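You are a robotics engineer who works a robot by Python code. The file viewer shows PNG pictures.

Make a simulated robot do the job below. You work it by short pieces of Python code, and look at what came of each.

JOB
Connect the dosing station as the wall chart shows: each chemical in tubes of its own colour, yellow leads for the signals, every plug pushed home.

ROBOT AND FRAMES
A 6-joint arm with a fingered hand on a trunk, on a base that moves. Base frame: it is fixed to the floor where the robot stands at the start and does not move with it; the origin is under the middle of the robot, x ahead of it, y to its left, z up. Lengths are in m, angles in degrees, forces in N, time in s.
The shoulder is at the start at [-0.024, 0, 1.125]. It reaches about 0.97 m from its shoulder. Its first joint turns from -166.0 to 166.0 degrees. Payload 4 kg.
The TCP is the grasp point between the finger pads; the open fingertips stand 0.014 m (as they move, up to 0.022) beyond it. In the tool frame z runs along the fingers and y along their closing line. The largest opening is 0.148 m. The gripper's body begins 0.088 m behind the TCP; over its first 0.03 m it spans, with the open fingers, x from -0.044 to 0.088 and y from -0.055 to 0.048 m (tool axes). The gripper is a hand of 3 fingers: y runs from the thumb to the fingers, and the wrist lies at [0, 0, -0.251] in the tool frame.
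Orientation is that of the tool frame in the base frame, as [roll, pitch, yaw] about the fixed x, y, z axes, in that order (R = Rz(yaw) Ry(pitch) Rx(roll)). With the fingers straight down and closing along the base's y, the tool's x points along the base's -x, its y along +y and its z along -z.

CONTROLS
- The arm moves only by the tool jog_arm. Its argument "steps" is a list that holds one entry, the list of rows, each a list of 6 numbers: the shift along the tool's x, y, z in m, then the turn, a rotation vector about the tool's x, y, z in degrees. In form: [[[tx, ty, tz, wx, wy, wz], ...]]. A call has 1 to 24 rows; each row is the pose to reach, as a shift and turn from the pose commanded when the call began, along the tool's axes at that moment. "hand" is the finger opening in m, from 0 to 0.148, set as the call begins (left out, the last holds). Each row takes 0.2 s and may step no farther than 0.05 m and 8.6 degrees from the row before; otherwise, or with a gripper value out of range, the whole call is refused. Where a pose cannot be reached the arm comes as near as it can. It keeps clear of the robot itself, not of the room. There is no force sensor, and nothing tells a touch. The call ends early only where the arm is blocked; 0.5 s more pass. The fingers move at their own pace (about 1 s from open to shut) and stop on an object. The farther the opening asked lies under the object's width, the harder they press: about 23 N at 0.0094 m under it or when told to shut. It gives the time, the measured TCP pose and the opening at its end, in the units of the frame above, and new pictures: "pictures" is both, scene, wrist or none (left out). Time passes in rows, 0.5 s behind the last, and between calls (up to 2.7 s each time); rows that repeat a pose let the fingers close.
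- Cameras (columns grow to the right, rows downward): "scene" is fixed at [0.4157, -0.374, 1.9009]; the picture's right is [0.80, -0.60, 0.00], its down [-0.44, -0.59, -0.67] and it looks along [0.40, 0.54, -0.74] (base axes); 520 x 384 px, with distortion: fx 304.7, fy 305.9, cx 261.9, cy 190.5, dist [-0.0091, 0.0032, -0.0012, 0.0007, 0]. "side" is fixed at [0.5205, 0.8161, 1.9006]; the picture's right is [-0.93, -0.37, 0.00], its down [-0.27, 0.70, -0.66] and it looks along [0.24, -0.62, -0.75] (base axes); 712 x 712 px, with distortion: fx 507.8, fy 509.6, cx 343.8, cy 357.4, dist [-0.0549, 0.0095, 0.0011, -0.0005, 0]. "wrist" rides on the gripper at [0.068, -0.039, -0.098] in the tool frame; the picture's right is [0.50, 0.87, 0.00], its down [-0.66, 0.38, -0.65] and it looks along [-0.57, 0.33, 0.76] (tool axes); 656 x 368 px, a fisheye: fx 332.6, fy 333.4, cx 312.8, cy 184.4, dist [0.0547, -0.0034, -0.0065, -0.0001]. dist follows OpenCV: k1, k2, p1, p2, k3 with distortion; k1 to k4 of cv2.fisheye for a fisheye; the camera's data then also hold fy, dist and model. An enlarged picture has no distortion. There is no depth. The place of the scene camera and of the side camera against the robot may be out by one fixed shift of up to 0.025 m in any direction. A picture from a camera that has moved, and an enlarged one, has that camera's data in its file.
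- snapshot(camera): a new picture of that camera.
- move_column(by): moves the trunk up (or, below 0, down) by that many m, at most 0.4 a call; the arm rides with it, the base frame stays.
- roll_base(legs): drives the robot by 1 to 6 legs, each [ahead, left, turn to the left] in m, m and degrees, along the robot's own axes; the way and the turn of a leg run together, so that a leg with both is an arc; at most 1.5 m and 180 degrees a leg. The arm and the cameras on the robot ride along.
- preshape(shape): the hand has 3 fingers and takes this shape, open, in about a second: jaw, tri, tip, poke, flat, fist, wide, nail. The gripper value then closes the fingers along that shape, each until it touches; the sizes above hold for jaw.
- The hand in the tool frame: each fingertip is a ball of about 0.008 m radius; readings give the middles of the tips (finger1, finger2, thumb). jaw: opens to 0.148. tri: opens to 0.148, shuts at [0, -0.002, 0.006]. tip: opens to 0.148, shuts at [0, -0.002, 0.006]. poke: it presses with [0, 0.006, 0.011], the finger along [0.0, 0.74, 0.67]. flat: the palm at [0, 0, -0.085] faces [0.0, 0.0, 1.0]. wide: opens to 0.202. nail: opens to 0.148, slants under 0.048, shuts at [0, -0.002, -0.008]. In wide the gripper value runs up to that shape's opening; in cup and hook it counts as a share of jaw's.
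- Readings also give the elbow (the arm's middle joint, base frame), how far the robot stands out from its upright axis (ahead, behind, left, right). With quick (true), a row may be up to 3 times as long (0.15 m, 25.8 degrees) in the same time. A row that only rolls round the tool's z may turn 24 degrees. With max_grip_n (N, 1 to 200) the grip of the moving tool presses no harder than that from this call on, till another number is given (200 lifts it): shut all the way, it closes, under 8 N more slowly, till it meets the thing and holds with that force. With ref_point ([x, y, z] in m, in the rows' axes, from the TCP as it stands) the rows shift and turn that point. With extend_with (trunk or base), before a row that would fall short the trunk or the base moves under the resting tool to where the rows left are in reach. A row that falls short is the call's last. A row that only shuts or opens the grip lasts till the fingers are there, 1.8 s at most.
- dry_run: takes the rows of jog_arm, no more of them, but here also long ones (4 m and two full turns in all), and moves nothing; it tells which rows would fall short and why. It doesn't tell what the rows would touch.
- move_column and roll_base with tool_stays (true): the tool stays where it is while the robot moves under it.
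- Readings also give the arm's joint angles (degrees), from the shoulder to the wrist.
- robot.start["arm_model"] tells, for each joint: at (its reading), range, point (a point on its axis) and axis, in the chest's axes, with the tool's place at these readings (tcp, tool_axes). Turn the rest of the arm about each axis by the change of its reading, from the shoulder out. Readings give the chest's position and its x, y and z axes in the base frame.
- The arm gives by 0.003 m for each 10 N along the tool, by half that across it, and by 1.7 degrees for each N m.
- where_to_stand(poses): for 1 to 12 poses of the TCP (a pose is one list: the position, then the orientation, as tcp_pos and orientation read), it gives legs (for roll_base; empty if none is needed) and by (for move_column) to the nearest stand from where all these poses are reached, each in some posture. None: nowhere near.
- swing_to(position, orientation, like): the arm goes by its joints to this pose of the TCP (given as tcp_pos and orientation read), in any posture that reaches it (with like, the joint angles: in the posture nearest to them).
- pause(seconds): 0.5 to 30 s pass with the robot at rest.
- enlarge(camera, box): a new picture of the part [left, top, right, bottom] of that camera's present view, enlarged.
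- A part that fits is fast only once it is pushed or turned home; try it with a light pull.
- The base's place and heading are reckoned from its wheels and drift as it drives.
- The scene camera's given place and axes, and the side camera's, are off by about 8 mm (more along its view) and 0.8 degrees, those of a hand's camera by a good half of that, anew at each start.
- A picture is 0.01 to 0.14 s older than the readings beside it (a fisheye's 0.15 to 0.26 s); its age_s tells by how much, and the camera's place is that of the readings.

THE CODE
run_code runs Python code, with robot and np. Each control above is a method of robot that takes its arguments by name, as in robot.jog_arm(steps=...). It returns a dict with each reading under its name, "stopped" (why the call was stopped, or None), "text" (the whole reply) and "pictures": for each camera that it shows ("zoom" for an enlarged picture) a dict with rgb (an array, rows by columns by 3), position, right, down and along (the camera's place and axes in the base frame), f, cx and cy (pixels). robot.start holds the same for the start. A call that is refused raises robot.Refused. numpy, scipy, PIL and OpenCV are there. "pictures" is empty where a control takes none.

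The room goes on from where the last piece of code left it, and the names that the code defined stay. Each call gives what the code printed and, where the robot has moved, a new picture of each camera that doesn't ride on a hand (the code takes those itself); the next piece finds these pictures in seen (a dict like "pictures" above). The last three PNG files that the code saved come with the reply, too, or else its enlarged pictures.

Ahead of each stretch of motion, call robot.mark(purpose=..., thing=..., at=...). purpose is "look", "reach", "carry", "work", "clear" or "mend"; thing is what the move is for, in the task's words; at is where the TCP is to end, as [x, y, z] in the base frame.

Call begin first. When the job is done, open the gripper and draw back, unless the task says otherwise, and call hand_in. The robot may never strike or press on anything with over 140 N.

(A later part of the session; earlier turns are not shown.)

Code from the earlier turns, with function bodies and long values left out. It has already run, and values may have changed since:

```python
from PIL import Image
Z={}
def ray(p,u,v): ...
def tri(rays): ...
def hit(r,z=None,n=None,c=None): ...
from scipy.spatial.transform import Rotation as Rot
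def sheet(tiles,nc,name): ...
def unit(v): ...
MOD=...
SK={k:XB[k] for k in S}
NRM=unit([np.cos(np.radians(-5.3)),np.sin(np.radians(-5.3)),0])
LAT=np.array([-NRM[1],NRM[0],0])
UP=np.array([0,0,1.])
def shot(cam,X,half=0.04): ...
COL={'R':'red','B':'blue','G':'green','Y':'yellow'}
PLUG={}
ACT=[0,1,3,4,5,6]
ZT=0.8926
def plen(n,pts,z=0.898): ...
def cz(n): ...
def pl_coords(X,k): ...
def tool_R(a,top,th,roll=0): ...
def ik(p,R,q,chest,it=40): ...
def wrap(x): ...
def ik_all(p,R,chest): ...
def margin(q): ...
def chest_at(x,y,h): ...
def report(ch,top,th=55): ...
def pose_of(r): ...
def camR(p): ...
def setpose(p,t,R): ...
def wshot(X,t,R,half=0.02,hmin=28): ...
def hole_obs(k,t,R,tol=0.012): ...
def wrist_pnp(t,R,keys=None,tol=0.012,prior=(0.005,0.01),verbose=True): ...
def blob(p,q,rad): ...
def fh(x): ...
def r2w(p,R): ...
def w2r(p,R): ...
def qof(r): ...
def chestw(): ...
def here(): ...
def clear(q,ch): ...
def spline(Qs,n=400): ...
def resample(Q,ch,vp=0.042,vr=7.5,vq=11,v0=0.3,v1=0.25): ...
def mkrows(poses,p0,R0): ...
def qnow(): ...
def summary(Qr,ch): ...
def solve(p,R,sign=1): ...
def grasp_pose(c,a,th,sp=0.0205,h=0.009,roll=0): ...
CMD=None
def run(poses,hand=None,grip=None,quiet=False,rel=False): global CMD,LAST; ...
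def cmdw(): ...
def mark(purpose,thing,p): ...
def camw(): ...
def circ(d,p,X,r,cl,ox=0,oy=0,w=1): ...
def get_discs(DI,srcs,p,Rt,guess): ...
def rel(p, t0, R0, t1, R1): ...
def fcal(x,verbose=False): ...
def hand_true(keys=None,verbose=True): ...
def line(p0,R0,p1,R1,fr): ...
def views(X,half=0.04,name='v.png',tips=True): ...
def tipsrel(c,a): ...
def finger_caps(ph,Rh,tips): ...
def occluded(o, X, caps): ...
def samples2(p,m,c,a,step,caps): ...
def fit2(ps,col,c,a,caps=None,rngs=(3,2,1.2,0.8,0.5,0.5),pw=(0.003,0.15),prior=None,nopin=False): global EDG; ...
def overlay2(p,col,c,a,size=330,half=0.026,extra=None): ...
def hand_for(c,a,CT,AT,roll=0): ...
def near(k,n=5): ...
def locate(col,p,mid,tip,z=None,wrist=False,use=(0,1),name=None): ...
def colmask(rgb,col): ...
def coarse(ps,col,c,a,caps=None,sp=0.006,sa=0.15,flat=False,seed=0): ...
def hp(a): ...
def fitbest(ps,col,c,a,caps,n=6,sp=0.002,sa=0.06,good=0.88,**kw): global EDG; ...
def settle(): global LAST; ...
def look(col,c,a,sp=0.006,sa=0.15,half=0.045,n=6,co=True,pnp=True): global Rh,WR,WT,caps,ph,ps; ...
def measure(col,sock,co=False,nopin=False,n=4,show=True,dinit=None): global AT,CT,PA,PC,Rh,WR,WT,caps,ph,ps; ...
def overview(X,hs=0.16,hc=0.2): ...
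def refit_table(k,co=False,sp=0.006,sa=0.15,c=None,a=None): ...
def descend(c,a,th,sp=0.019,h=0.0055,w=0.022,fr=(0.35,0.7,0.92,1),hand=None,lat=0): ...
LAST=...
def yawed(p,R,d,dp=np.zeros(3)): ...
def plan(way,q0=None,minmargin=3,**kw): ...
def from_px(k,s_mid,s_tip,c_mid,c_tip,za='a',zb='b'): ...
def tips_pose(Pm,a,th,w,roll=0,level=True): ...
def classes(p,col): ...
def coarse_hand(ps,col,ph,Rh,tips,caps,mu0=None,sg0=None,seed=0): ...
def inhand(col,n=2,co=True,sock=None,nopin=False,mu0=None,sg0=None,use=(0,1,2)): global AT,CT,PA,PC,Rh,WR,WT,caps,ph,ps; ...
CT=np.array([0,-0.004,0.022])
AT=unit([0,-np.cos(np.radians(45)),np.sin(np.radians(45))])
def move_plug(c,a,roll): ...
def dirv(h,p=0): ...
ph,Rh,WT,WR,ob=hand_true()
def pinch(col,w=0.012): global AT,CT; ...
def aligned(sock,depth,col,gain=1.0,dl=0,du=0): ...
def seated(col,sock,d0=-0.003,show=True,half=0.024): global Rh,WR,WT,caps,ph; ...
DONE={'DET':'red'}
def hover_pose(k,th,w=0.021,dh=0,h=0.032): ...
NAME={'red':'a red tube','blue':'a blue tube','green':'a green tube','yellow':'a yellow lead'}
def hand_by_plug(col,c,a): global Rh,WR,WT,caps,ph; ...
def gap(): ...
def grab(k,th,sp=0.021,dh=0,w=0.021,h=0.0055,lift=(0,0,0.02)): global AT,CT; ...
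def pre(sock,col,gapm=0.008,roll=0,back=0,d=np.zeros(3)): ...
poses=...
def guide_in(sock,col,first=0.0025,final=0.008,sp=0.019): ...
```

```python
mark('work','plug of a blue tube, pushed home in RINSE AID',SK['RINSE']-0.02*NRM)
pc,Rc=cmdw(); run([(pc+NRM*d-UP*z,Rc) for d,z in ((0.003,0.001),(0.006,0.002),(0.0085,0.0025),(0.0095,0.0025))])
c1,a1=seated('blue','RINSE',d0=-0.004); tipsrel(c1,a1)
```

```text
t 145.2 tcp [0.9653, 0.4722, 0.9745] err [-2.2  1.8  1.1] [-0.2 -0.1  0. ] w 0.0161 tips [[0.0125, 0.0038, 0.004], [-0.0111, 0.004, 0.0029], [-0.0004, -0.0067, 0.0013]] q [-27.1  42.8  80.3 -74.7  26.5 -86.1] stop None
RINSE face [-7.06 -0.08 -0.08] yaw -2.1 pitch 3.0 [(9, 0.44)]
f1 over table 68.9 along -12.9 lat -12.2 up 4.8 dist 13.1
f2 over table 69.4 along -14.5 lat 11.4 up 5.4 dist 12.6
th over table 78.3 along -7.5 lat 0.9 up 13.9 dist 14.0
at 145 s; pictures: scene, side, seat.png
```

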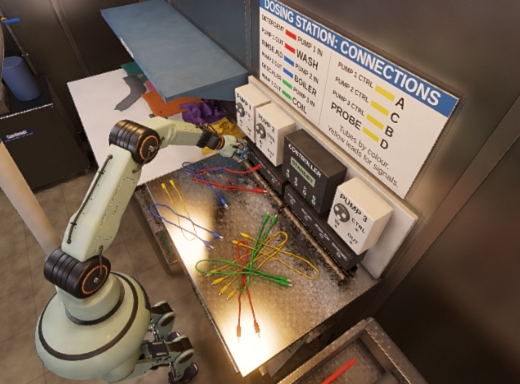

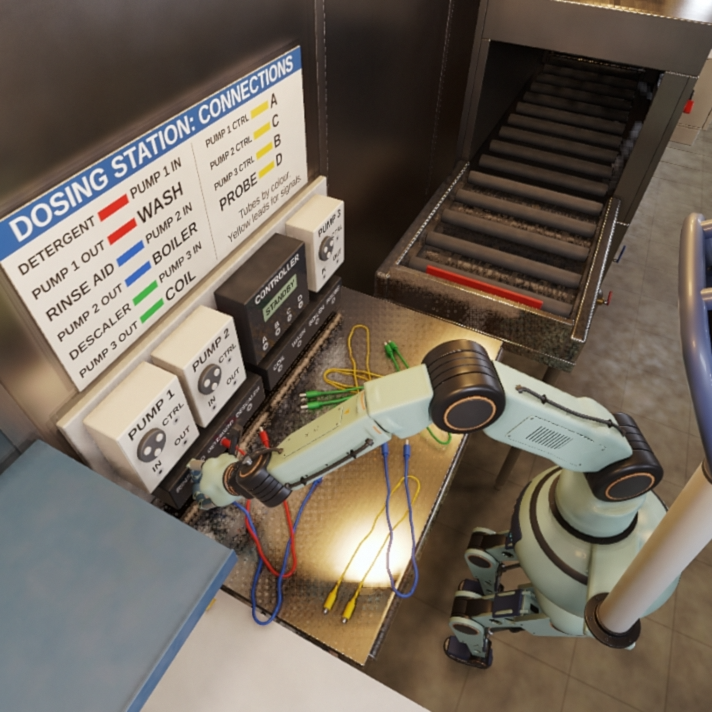

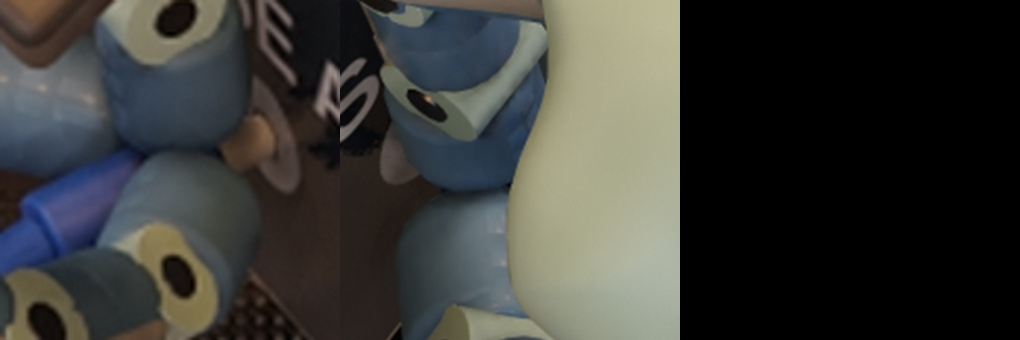

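```python
def fpose(sock,D,h,w,R,l=0):
    upv=unit(np.cross(NRM,-R[:,0])); upv*=np.sign(upv[2]); return SK[sock]-D*NRM+h*upv+l*LAT-R@np.array([0,(0.008+w/2)/2,0.0058])-OFF,R
def push_home(sock,col,face=0.004,over=0.0265,th=None,roll=0):
    """from the pinch on the body: open, go behind the shoulder, close, push, pull lightly"""
    pc,Rc=cmdw(); R=Rc if th is None else tool_R(NRM,'thumb',th,roll); y=col=='yellow'; wo=0.021 if y else 0.023; wc=0.006 if y else 0.008
    Db=face+0.0268+0.010; pb=fpose(sock,Db,-0.0025,wo,R)
    run([(pc-0.002*NRM,Rc)]+line(pc,Rc,*pb,(0.3,0.65,1)),hand=wo,quiet=True)
    D0=Db-0.002; Ds=[D0]+list(np.linspace(D0,over,6)[1:])+[over]
    run([fpose(sock,D,-0.002,wc+0.003,R) for D in Ds],hand=wc)
    return R
OFF=0.0003*NRM+0.0014*LAT-0.0002*UP
Rp_=push_home('RINSE','blue',face=0.007,th=49)
c1,a1=seated('blue','RINSE',d0=-0.001); tipsrel(c1,a1)
```

```text
t 148.2 tcp [0.9521, 0.4735, 0.9722] err [-6.9  2.8  0.5] [-0.2  0.3  0. ] w 0.0143 tips [[0.012, 0.0079, 0.0061], [-0.0119, 0.0082, 0.0046], [0.0006, -0.0103, 0.0036]] q [-27.9  41.6  84.9 -85.9  26.6 -74.6] stop None
RINSE face [-1.6   0.12 -0.93] yaw -1.9 pitch 1.3 [(35, 0.66), (42, 0.95)]
f1 over table 62.7 along -32.5 lat -12.5 up -0.5 dist 12.5
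f2 over table 63.4 along -34.6 lat 11.4 up 0.2 dist 11.4
th over table 78.0 along -22.4 lat -0.7 up 14.5 dist 14.5
at 148 s; pictures: scene, side, seat.png
```

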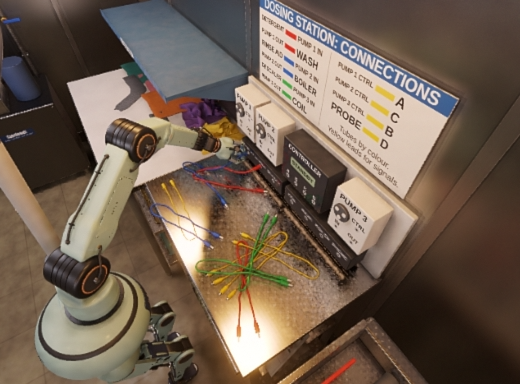

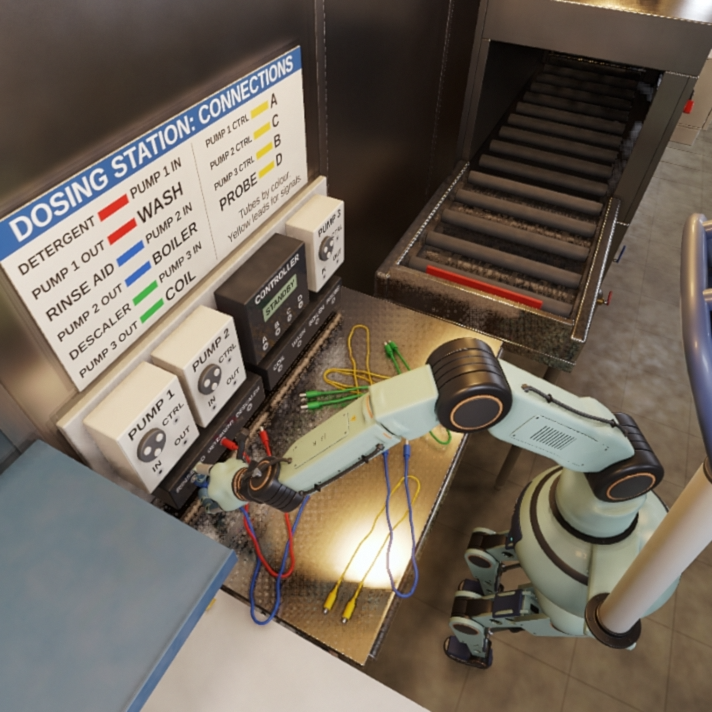

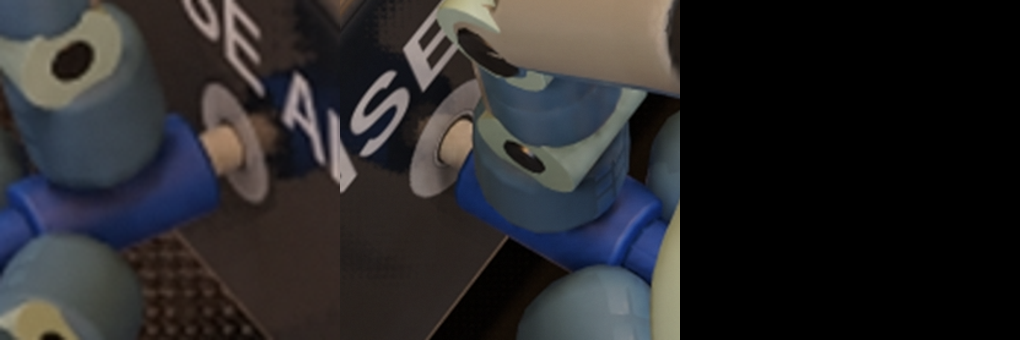

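```python
pc,Rc=cmdw(); R60=tool_R(NRM,'thumb',60,0); pb=fpose('RINSE',0.047,0.0,0.022,R60); print(np.degrees(solve(*pb)),clear(solve(*pb),chestw()))
run([(pc-0.005*NRM,Rc)]+line(pc-0.005*NRM,Rc,*pb,(0.3,0.65,1)),hand=0.022)
c1,a1=seated('blue','RINSE',d0=-0.0065); tipsrel(c1,a1); pc,Rc=cmdw(); print('hand-cmd',(np.array([(ph-pc)@NRM,(ph-pc)@LAT,(ph-pc)[2]])*1000).round(1))
ph,Rh,WT,WR,ob=hand_true(); ps=views(c1-0.025*NRM,half=0.045)
```

```text
[ -29.7284   41.0166   94.2627 -117.2194   35.9894  -42.0117] (np.float64(0.0399953057235727), 'panel0')
t 149.5 tcp [0.9391, 0.4734, 0.9753] err [ 0.8  0.9 -0.7] [ 0.1 -0.2  0.2] w 0.0223 tips [[0.0172, 0.0105, 0.0058], [-0.0171, 0.0105, 0.0054], [-0.0003, -0.0191, 0.0061]] q [ -30.    41.    94.4 -117.7   36.3  -41.5] stop None
RINSE face [-5.69  0.06 -0.67] yaw 0.2 pitch 2.1 [(88, 0.43), (88, 0.53), (95, 0.77)]
f1 over table 62.5 along -40.7 lat -17.3 up -0.2 dist 17.3
f2 over table 62.7 along -41.0 lat 17.0 up 0.1 dist 17.0
th over table 88.0 along -24.8 lat 0.2 up 24.8 dist 24.8
hand-cmd [ 1.4  1.2 -1.7]
pnp ['P1IN', 'P1OUT'] dt [ 0.7265  0.2071 -0.9646] dr [-0.0248  0.0269 -0.0222] res [0.02 0.01]
at 149 s; pictures: scene, side, seat.png, v.png
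```

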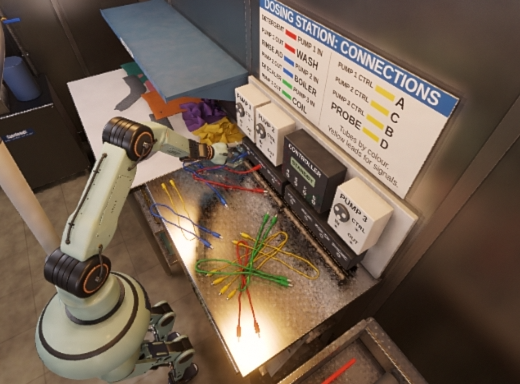

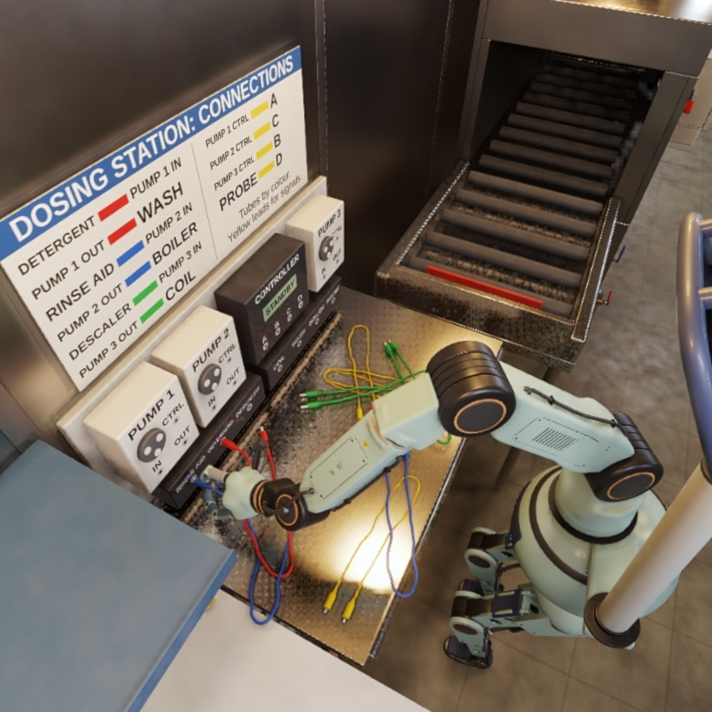

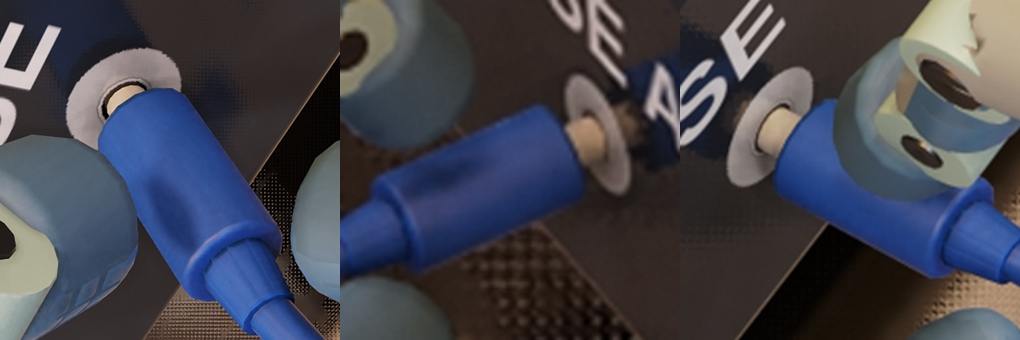

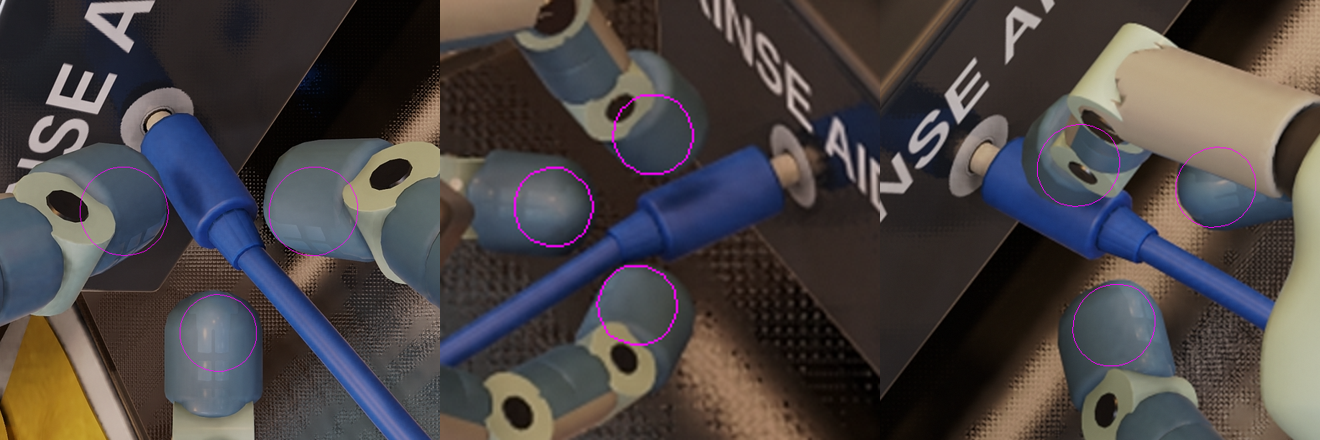

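```python
OFF=0.0014*NRM+0.0012*LAT-0.0017*UP
run([fpose('RINSE',D,-0.001,0.008,R60) for D in (0.045,0.045,0.041,0.037,0.033,0.029,0.0265,0.0265)],hand=0.008)
c1,a1=seated('blue','RINSE',d0=-0.002); tipsrel(c1,a1); pc,Rc=cmdw(); print('hand-cmd',(np.array([(ph-pc)@NRM,(ph-pc)@LAT,(ph-pc)[2]])*1000).round(1))
```

```text
t 151.5 tcp [0.9497, 0.4747, 0.9753] err [-6.2  3.6  1.9] [0.1 0.2 0. ] w 0.0081 tips [[0.0113, 0.0078, 0.0058], [-0.0098, 0.0065, 0.0057], [-0.001, -0.012, 0.0062]] q [ -29.3   42.3   91.5 -115.7   34.9  -44.2] stop None
RINSE face [-4.16  0.24 -0.8 ] yaw -1.6 pitch 2.7 [(56, 0.82), (60, 0.72), (33, 1.0)]
f1 over table 65.3 along -31.4 lat -10.5 up 2.7 dist 10.9
f2 over table 66.5 along -31.4 lat 10.6 up 3.9 dist 11.3
th over table 82.2 along -20.6 lat 2.0 up 19.2 dist 19.3
hand-cmd [-7.1  3.1  1.3]
at 151 s; pictures: scene, side, seat.png
```

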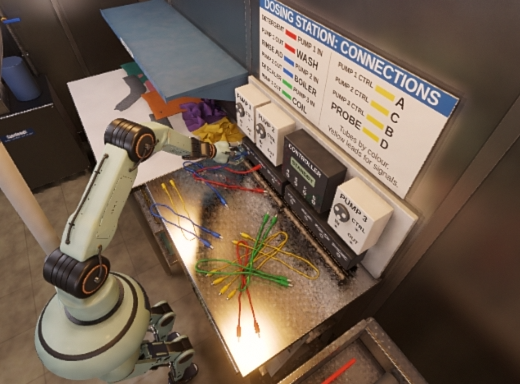

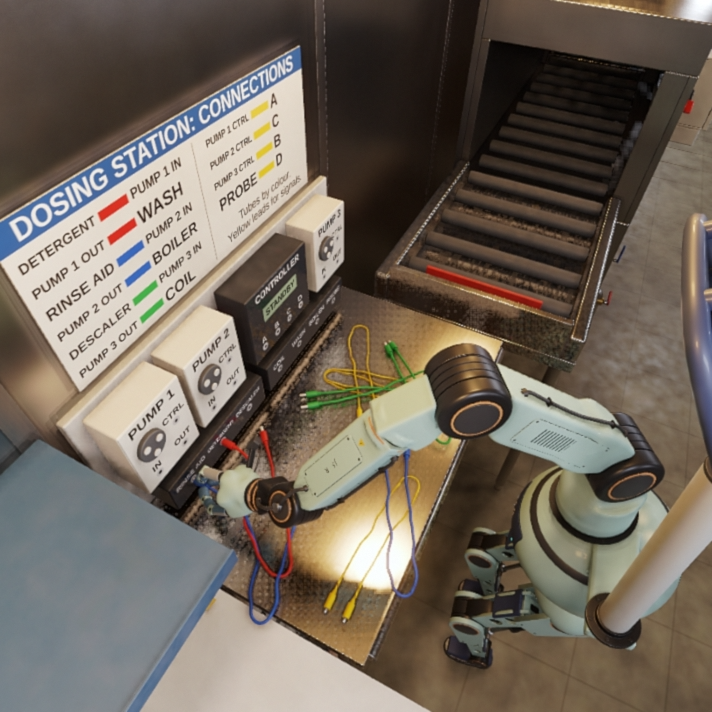

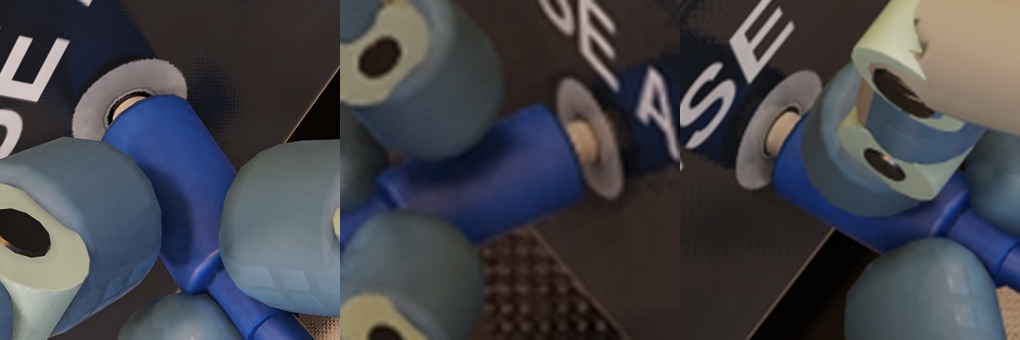

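```python
pc,Rc=cmdw(); run([(pc+(NRM*0.005-UP*0.004-LAT*0.0022)*f,Rc) for f in (0.35,0.7,1,1)])
c1,a1=seated('blue','RINSE',d0=-0.002); tipsrel(c1,a1); pc,Rc=cmdw(); print('hand-cmd',(np.array([(ph-pc)@NRM,(ph-pc)@LAT,(ph-pc)[2]])*1000).round(1))
```

```text
t 152.6 tcp [0.9525, 0.4723, 0.971] err [-8.2  3.8  1.6] [ 0.  -0.1  0.3] w 0.0067 tips [[0.0096, 0.0053, 0.006], [-0.0111, 0.0043, 0.0055], [-0.001, -0.012, 0.0062]] q [ -28.9   42.8   91.  -116.5   34.6  -43.8] stop None
!! time: 152.6
tcp_pos: [0.9525, 0.4723, 0.971]
orientation: [-120.1, 0.0, -94.7]
width: 0.0067
shape: jaw
fingertips: [[0.0096, 0.0053, 0.006], [-0.0111, 0.0043, 0.0055], [-0.001, -0.012, 0.0062]]
joint angles: [-28.9, 42.8, 0.0, 91.0, -116.5, 34.6, -43.8]
elbow: [0.5251, 0.3589, 1.3363]
joints allow a turn about the tool's z of: [210.0, -130.0]
trunk travel left (down, up): [-0.275, 0.042]
robot x, y, heading: [0.2755, 0.2199, -0.1]
stands out: [0.701, 0.28, 0.34, 0.26]
chest position: [0.2179, 0.2197, 1.1291]
chest axes: [[0.9915, 0.0009, -0.1298], [-0.0009, 1.0, 0.0001], [0.1298, 0.0001, 0.9915]]
RINSE face [ 0.38 -0.   -0.72] yaw -0.5 pitch 3.7 [(50, 0.52), (52, 0.69), (56, 0.93)]
f1 over table 63.9 along -30.5 lat -10.0 up 1.7 dist 10.2
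f2 over table 65.1 along -30.7 lat 10.7 up 2.9 dist 11.0
th over table 78.8 along -20.9 lat 0.7 up 16.1 dist 16.1
hand-cmd [0.5 0.2 0.3]
at 153 s; pictures: scene, side, seat.png
```

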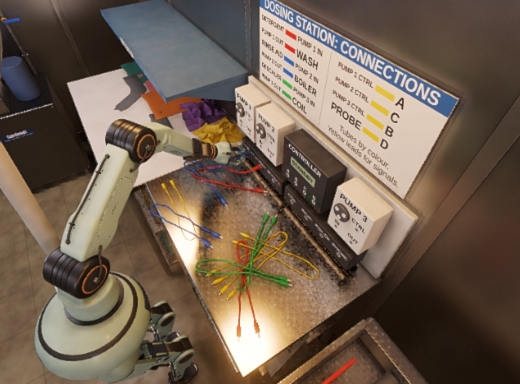

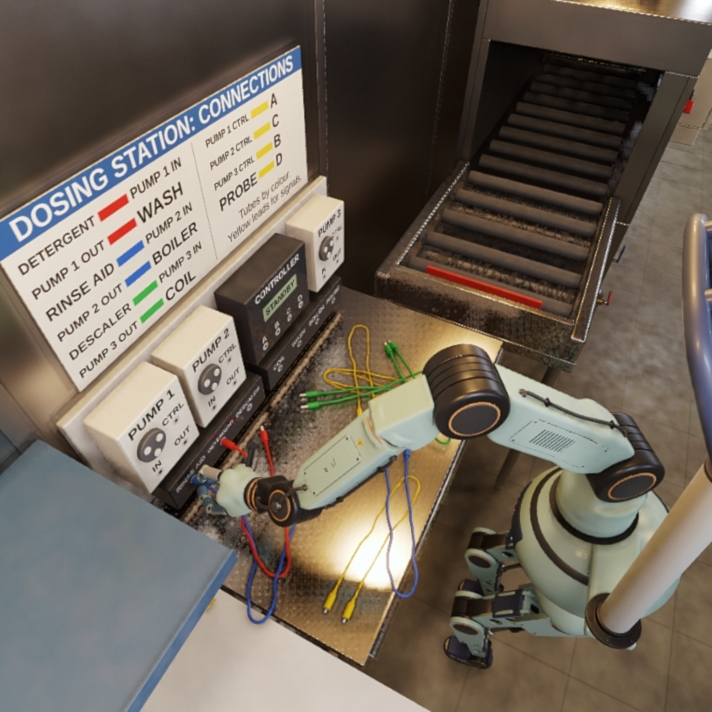

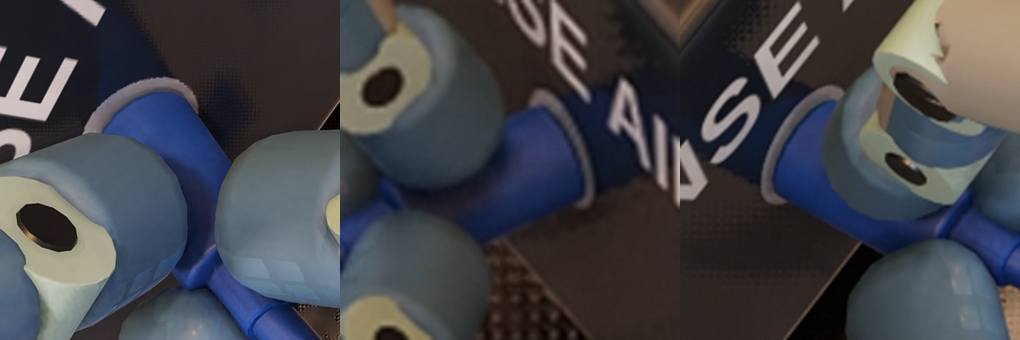

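```python
def run(poses,hand=None,grip=None,quiet=False,tol=8):
    global LAST,CMD
    if CMD is None: CMD=pose_of(LAST)
    pr=[w2r(p,R) for p,R in poses]; n=len(pr); nch=int(np.ceil(n/24)); sz=int(np.ceil(n/nch))
    for i in range(0,n,sz):
        part=pr[i:i+sz]; kw={}
        if hand is not None and i==0: kw['hand']=float(hand)
        if grip is not None and i==0: kw['max_grip_n']=float(grip)
        r=robot.jog_arm(steps=[mkrows(part,*CMD)],**kw); LAST=r; CMD=part[-1]
        p,R=pose_of(r); e=(p-CMD[0])*1000; er=np.degrees(Rot.from_matrix(R@CMD[1].T).as_rotvec())
        if not quiet: print('t',r['time'],'err',e.round(1),er.round(1),'w',r['width'],'tips',(np.array(r['fingertips'])*1000).round(1).tolist(),'q',np.array(r['joint angles'])[ACT].round())
        if r['stopped'] or 'out of reach' in r['text']:
            print('!!',r['text']); CMD=None; raise Exception('stopped')
        if np.linalg.norm(e)>tol: print('!! large error',e); 
    return True
p_,R_=fpose('RINSE',0.0265,-0.001,0.008,R60); CMD=w2r(p_+NRM*0.005-UP*0.004-LAT*0.0022,R_)
run([fpose('RINSE',D,h,0.008,R60) for D,h in ((0.028,-0.002),(0.035,-0.001),(0.040,-0.001))])
def release(sock,col,d=(0.03,0,0.045)):
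    pc,Rc=cmdw(); v=-NRM*d[0]+LAT*d[1]+UP*d[2]; mark('clear','plug of '+NAME[col]+' in '+sock,pc+v)
    run([(pc+v*f,Rc) for f in (0.02,0.2,0.6,1)],hand=0.022,quiet=True)
release('RINSE','blue',d=(0.04,-0.01,0.07))
c1,a1=seated('blue','RINSE',d0=0,show=False); DONE['RINSE']='blue'
overview(np.array([0.83,0.42,0.92]),0.22,0.24)
```

```text
t 153.7 err [1.4 2.  0.7] [ 0.  -0.2  0.1] w 0.0066 tips [[9.6, 5.3, 6.0], [-9.7, 7.3, 7.0], [-1.0, -12.0, 6.2]] q [ -30.   42.   93. -117.   36.  -42.]
RINSE face [ 0.24 -0.05 -0.32] yaw -0.1 pitch 2.4 [(77, 0.64), (96, 0.57), (128, 0.59)]
at 155 s; pictures: scene, side, v.png
```

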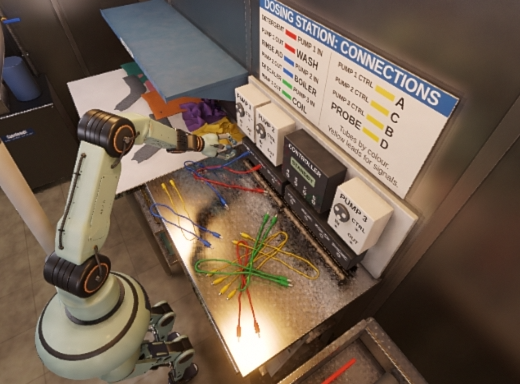

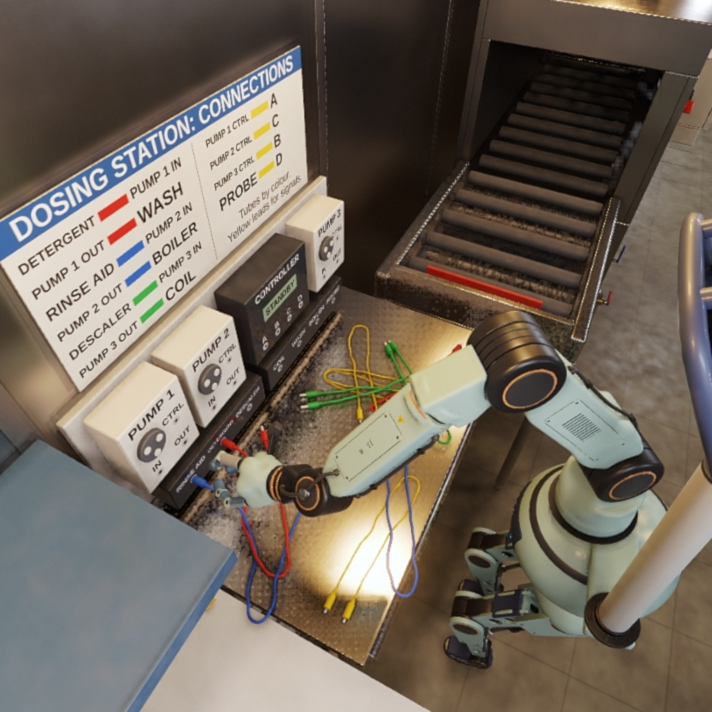

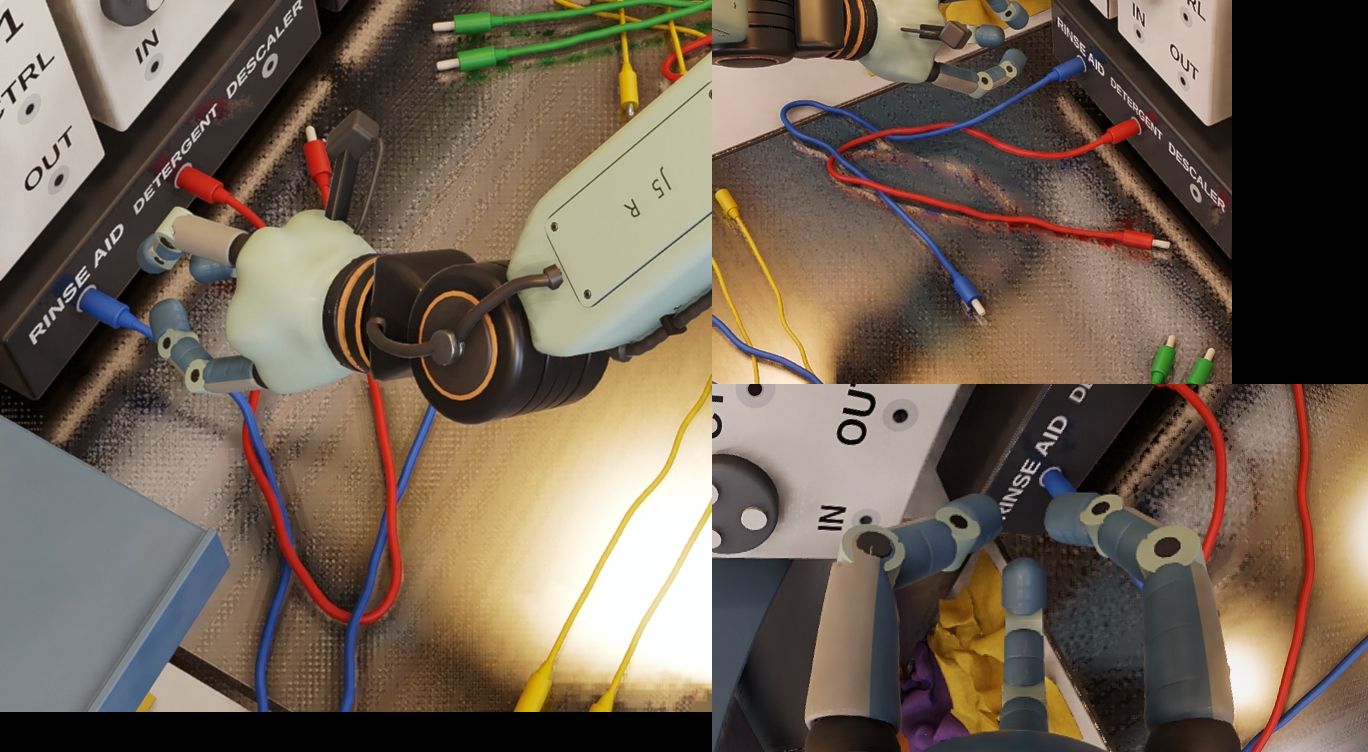

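```python
tl=from_px('R1b',(317,157),(308,127),(1138,239),(1170,245)); sheet(tl,2,'fit.png')
rl=[tri([ray(Z['s_rot'],*a),ray(Z['c_rot'],b[0]-712,b[1])])[0] for a,b in [((416,113),(978,110)),((318,219),(933,65)),((391,252),(955,146))]]
print('rollers',[pl_coords(x,'P2IN') for x in rl],pl_coords(np.mean(rl,0),'P2IN'))
print('rim',[pl_coords(hit(ray(Z['s_rot'],*uv),n=NRM,c=SK['P2IN']@NRM-0.008),'P2IN') for uv in [(310,335),(462,110),(265,230)]])
p1=shot('side',np.array([0.76,0.64,1.23]),0.08); p2=shot('scene',np.array([0.76,0.64,1.23]),0.12); Z['sh1']=p1; Z['sh2']=p2
im=Image.new('RGB',(400+520,400)); im.paste(Image.fromarray(p1['rgb']).resize((400,400)),(0,0)); im.paste(Image.fromarray(p2['rgb']),(400,0)); im.save('v.png')
```

```text
R1b [0.9378 0.284  0.9002] heading -50.2 pitch 0.2 [(168, 0.94), (136, 0.67)]
rollers [array([-0.0108, -0.0222,  0.0904]), array([-0.0107,  0.0072,  0.0905]), array([-0.0106, -0.0071,  0.0646])] [-0.0107 -0.0074  0.0818]
rim [array([-0.008 ,  0.0152,  0.0629]), array([-0.008 , -0.0362,  0.0748]), array([-0.008 ,  0.0174,  0.097 ])]
at 155 s; pictures: fit.png, v.png
```

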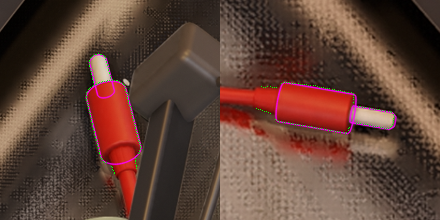

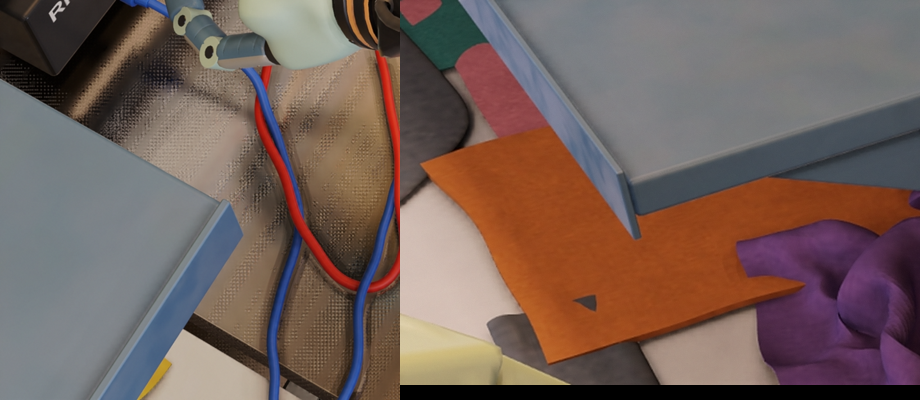

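```python
print('shelf top corner',tri([ray(Z['sh1'],230*1.78,203*1.78),ray(Z['sh2'],222,171)]),'low',tri([ray(Z['sh1'],243*1.78,233*1.78),ray(Z['sh2'],238,238)]))
WA={'yellow':0.015}
def wa(k): return 0.015 if k[0]=='Y' else 0.017
def grab(k,th,sp=0.021,dh=0,h=0.005,lift=(0,0,0.02),w=None):
    global CT,AT
    col=COL[k[0]]; c,a=PLUG[k]; y=col=='yellow'; pc,Rc=cmdw(); w=w or wa(k)
    Pm=c-sp*a; Pm[2]=ZT+h if Pm[2]<ZT+0.0135 else Pm[2]-0.006
    p1,R1=tips_pose(Pm,Rot.from_euler('z',dh,degrees=True).apply(a),th,w)
    run(line(pc,Rc,p1-(ph-pc),R1,(0.35,0.7,0.92,1)))
    w1=0.0075 if y else 0.0095
    run([cmdw()]*2,hand=w1); CT=np.array([0,-0.005,0.0205]); AT=unit([0,-np.cos(np.radians(51)),np.sin(np.radians(51))])
    if gap()<(21.5 if y else 23.8): print('POOR GRIP, gap',gap()); return False
    frozen=LAST['width']>w1+0.0022; pc,Rc=cmdw(); mark('carry','plug of '+NAME[col],pc+np.array(lift))
    run([(pc+np.array(lift)*f,Rc) for f in (0.25,0.6,1)],hand=None if frozen else w1-0.0036); print('frozen',frozen,'gap',round(gap(),1))
    return True
p1,R1=hover_pose('R1b',44,w=0.017,dh=6); pc,Rc=cmdw(); mark('reach','second plug of a red tube',PLUG['R1b'][0])
pm,Rm=tips_pose(np.array([0.915,0.33,1.02]),dirv(-30),48,0.017)
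run(plan([(pm,Rm),(p1+[0.0,-0.005,0.045],R1),(p1,R1)],vr=8),hand=0.017)
```

```text
shelf top corner (array([0.7437, 0.6416, 1.2475]), [np.float64(0.0014341096786279596), np.float64(0.0014341096786280366)]) low (array([0.7434, 0.6412, 1.2128]), [np.float64(0.0006277210165918205), np.float64(0.0006277210165919184)])
rows 8 min clear 0.035 table0 at 7 margin 46 min|q6| 37 end q [-20.  43.  85. -67.  46. -66.]
t 157.0 err [ 1.7  1.8 -1.4] [ 0.  -0.3 -0.1] w 0.0172 tips [[13.6, 8.2, 5.7], [-14.6, 7.9, 5.2], [0.0, -16.7, 5.6]] q [-21.  43.  85. -67.  46. -66.]
at 157 s; pictures: scene, side
```

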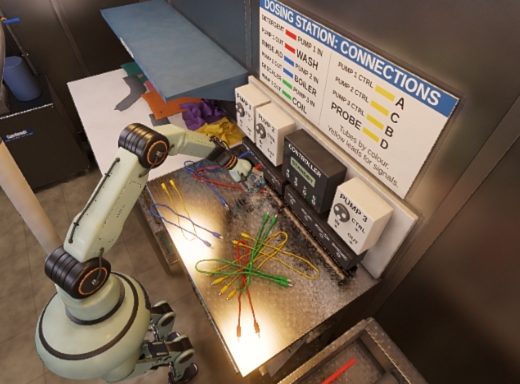

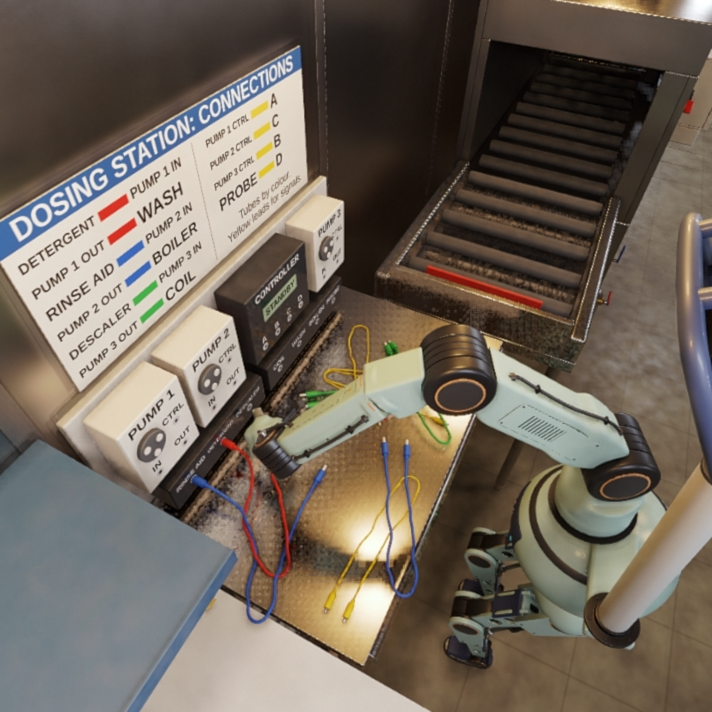

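```python
if hand_by_plug('red',*PLUG['R1b']) and grab('R1b',46,dh=5,lift=(-0.003,-0.003,0.025)): inhand('red')
```

```text
socks 1 plug shift [ 0.  -0.1  0. ] [(91, 1.0)] true-cmd [ 1.9  2.3 -1.2]
f1 over table 30.9 along -21.1 lat -10.5 up 23.4 dist 25.6
f2 over table 31.6 along -24.2 lat 17.5 up 24.1 dist 29.8
th over table 48.4 along -4.8 lat 4.7 up 40.8 dist 41.1
t 158.0 err [0. 2. 1.] [-0.1 -0.  -0.1] w 0.0171 tips [[14.5, 6.8, 4.4], [-14.6, 6.5, 6.0], [0.0, -16.7, 5.6]] q [-21.  46.  85. -72.  47. -60.]
t 159.3 err [1.  1.9 1.3] [-0.3 -0.  -0.1] w 0.0148 tips [[11.3, 2.7, 4.3], [-10.4, 2.4, 2.7], [-0.1, -5.6, 1.4]] q [-21.  46.  85. -72.  47. -60.]
POOR GRIP, gap 21.699999999999996
at 159 s; pictures: scene, side, fit.png
```

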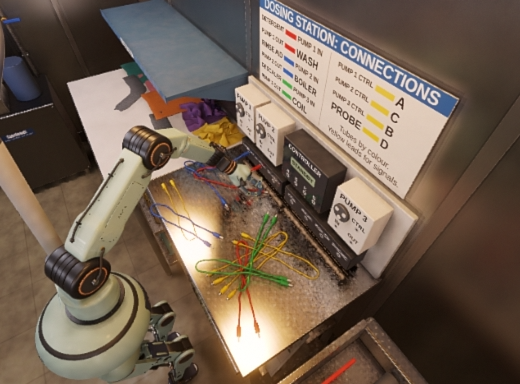

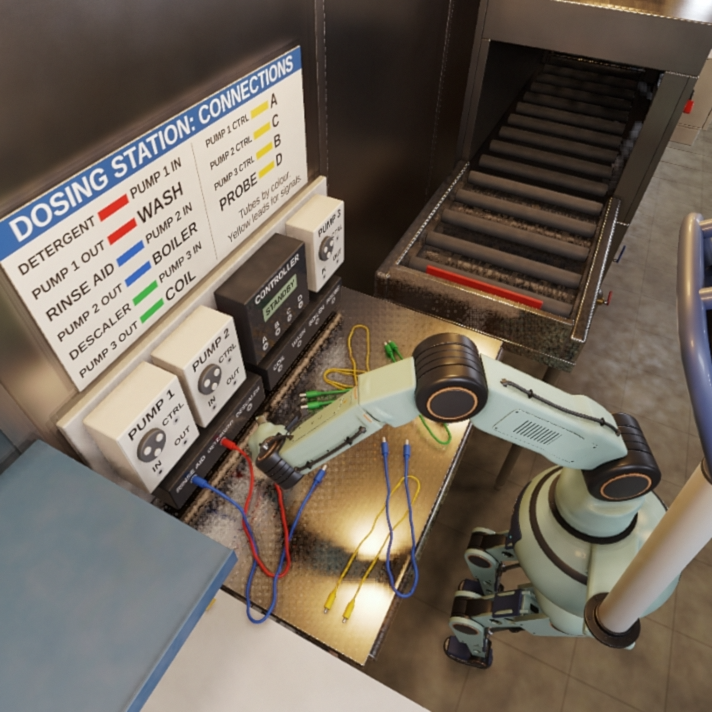

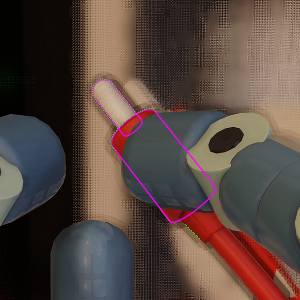

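```python
def wa(k): return 0.019 if k[0]=='Y' else 0.021
def pinch_lift(col,lift=(0,0,0.02),w1=None):
    global CT,AT
    y=col=='yellow'; w1=w1 or (0.0105 if y else 0.012)
    run([cmdw()]*2,hand=w1); CT=np.array([0,-0.005,0.0205]); AT=unit([0,-np.cos(np.radians(51)),np.sin(np.radians(51))])
    if gap()<(22 if y else 24): print('POOR GRIP, gap',gap()); return False
    frozen=LAST['width']>w1+0.0018; pc,Rc=cmdw(); mark('carry','plug of '+NAME[col],pc+np.array(lift))
    run([(pc+np.array(lift)*f,Rc) for f in (0.25,0.6,1)],hand=None if frozen else w1-0.005); print('frozen',frozen,'gap',round(gap(),1))
    return True
def grab(k,th,sp=0.021,dh=0,h=0.0042,lift=(0,0,0.022),w=None):
    col=COL[k[0]]; c,a=PLUG[k]; pc,Rc=cmdw(); w=w or wa(k)
    Pm=c-sp*a; Pm[2]=ZT+h if Pm[2]<ZT+0.0135 else Pm[2]-0.006
    p1,R1=tips_pose(Pm,Rot.from_euler('z',dh,degrees=True).apply(a),th,w)
    run(line(pc,Rc,p1-(ph-pc),R1,(0.35,0.7,0.92,1)))
    return pinch_lift(col,lift)
mark('mend','second plug of a red tube',PLUG['R1b'][0])
c,a=PLUG['R1b']; pc,Rc=cmdw(); Pm=c-0.0205*a; Pm[2]=ZT+0.0035; p1,R1=tips_pose(Pm,Rot.from_euler('z',3,degrees=True).apply(a),50,0.021)
run(line(pc,Rc,p1-np.array([0.001,0.002,-0.001]),R1,(0.1,0.6,1)),hand=0.021)
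c1,a1=look('red',c,a,co=False,n=3)
```

```text
t 160.5 err [ 1.1  3.1 -0.1] [ 0.  -0.3  0.2] w 0.0209 tips [[14.7, 3.6, 3.9], [-13.8, 3.1, 3.5], [-0.2, -9.0, 0.7]] q [-22.  47.  84. -76.  50. -54.]
plug [0.9381 0.2828 0.9007] heading -50.2 pitch 0.1 [(101, 0.97), (81, 0.81)] socks ['DESC']
f1 over table 10.8 along -18.3 lat -13.9 up 2.8 dist 14.2
f2 over table 11.6 along -19.9 lat 14.6 up 3.5 dist 15.0
th over table 22.6 along -13.6 lat 1.2 up 14.6 dist 14.6
at 161 s; pictures: scene, side, fit.png
```

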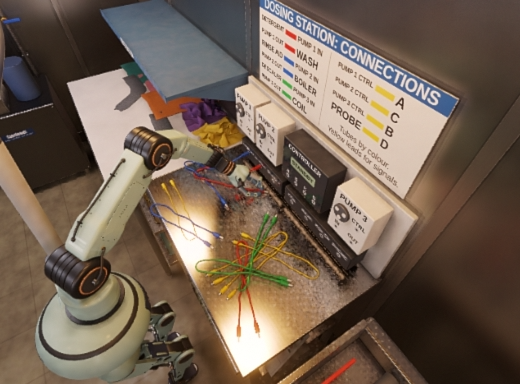

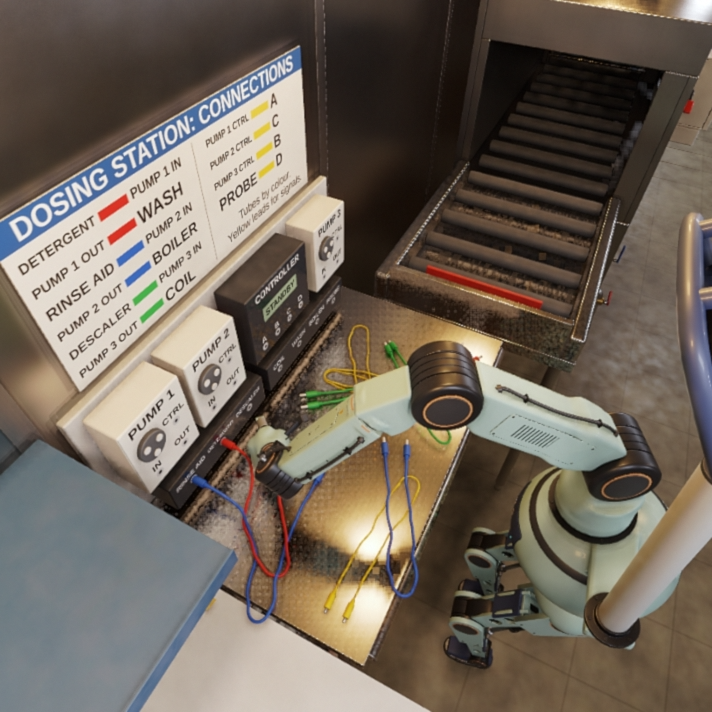

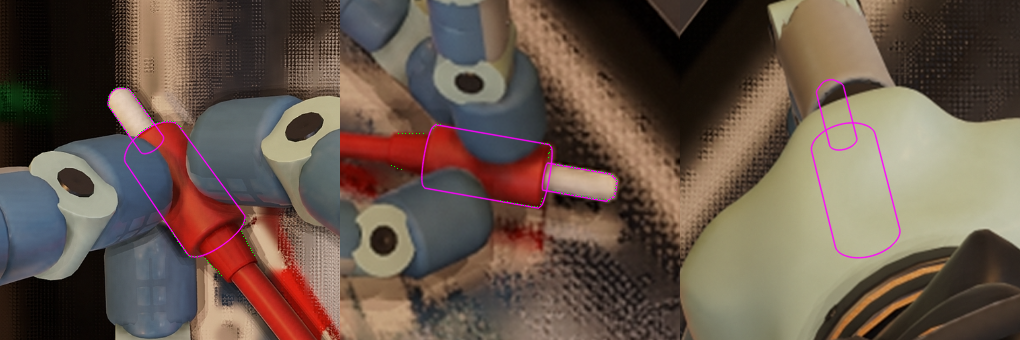

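```python
pc,Rc=cmdw()
run([(pc+[0,0,0.001],Rc)]*2,hand=0.0255)
print(gap())
if pinch_lift('red',lift=(-0.003,-0.003,0.025)): inhand('red')
```

```text
t 161.1 err [ 1.1  3.1 -1.2] [ 0.  -0.3  0.2] w 0.0271 tips [[16.5, 6.0, 4.1], [-16.0, 4.7, 3.2], [0.7, -11.4, 1.2]] q [-22.  47.  84. -76.  50. -54.]
32.5
t 162.7 err [0.8 1.6 0. ] [ 0.  -0.3  0.2] w 0.0182 tips [[12.3, 4.5, 4.6], [-12.1, 3.9, 4.1], [0.0, -8.9, 2.5]] q [-22.  47.  85. -76.  50. -54.]
t 163.8 err [2.1 2.4 0.6] [ 0.  -0.3  0.2] w 0.018 tips [[12.3, 4.5, 4.6], [-12.1, 3.9, 4.1], [0.0, -8.9, 2.5]] q [-22.  44.  86. -74.  51. -57.]
frozen True gap 24.4
t 163.8 w 0.018 CT [ 1.7 -7.1 20.5] tilt 52.0 side 2.7 | fingers along -19.8 up 1.1 gap 24.4 thumb along -13.2 up 12.5 | [(93, 0.87), (80, 0.21)] socks 1
at 164 s; pictures: scene, side, fit.png
```

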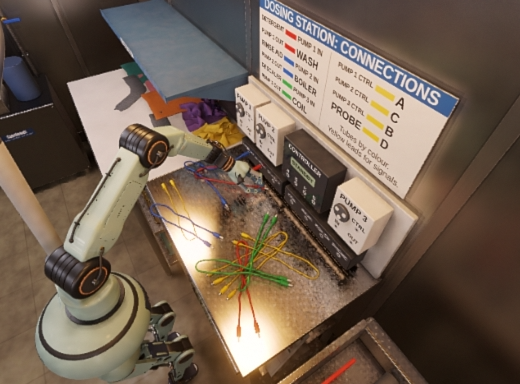

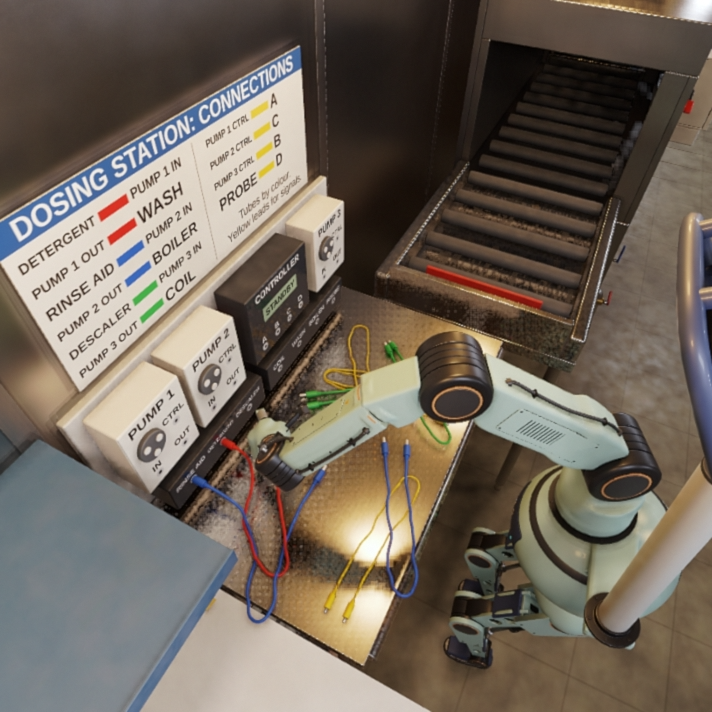

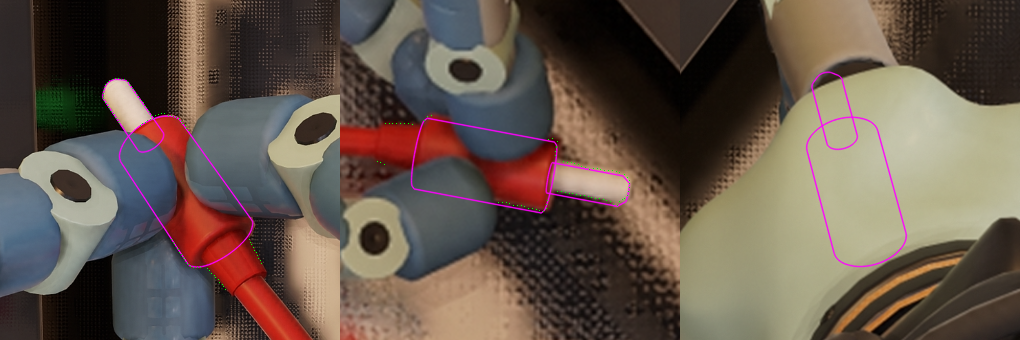

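```python
mark('mend','second plug of a red tube',PLUG['R1b'][0])
pc,Rc=cmdw(); v=np.array([0.003,0.003,-0.025])
run([(pc+v*f,Rc) for f in (0.4,0.75,0.88)],quiet=True)
pc,Rc=cmdw(); run([(pc+[0,0,z],Rc) for z in (0,0.008,0.02,0.02)],hand=0.024)
c1,a1=look('red',*PLUG['R1b'],sp=0.003,sa=0.08); PLUG['R1b']=(c1,a1)
```

```text
t 166.4 err [ 0.7  2.2 -1.3] [ 0.  -0.3  0.3] w 0.0241 tips [[16.7, 10.2, 5.7], [-16.8, 10.1, 5.0], [0.1, -20.2, 6.8]] q [-22.  45.  85. -74.  51. -57.]
plug [0.9367 0.2808 0.9012] heading -52.6 pitch -0.1 [(135, 0.99), (92, 0.63)] socks ['DESC']
f1 over table 26.8 along -21.1 lat -15.6 up 18.2 dist 23.9
f2 over table 27.4 along -25.0 lat 17.7 up 18.8 dist 25.8
th over table 49.5 along -2.6 lat 2.9 up 40.9 dist 41.0
at 166 s; pictures: scene, side, fit.png
```

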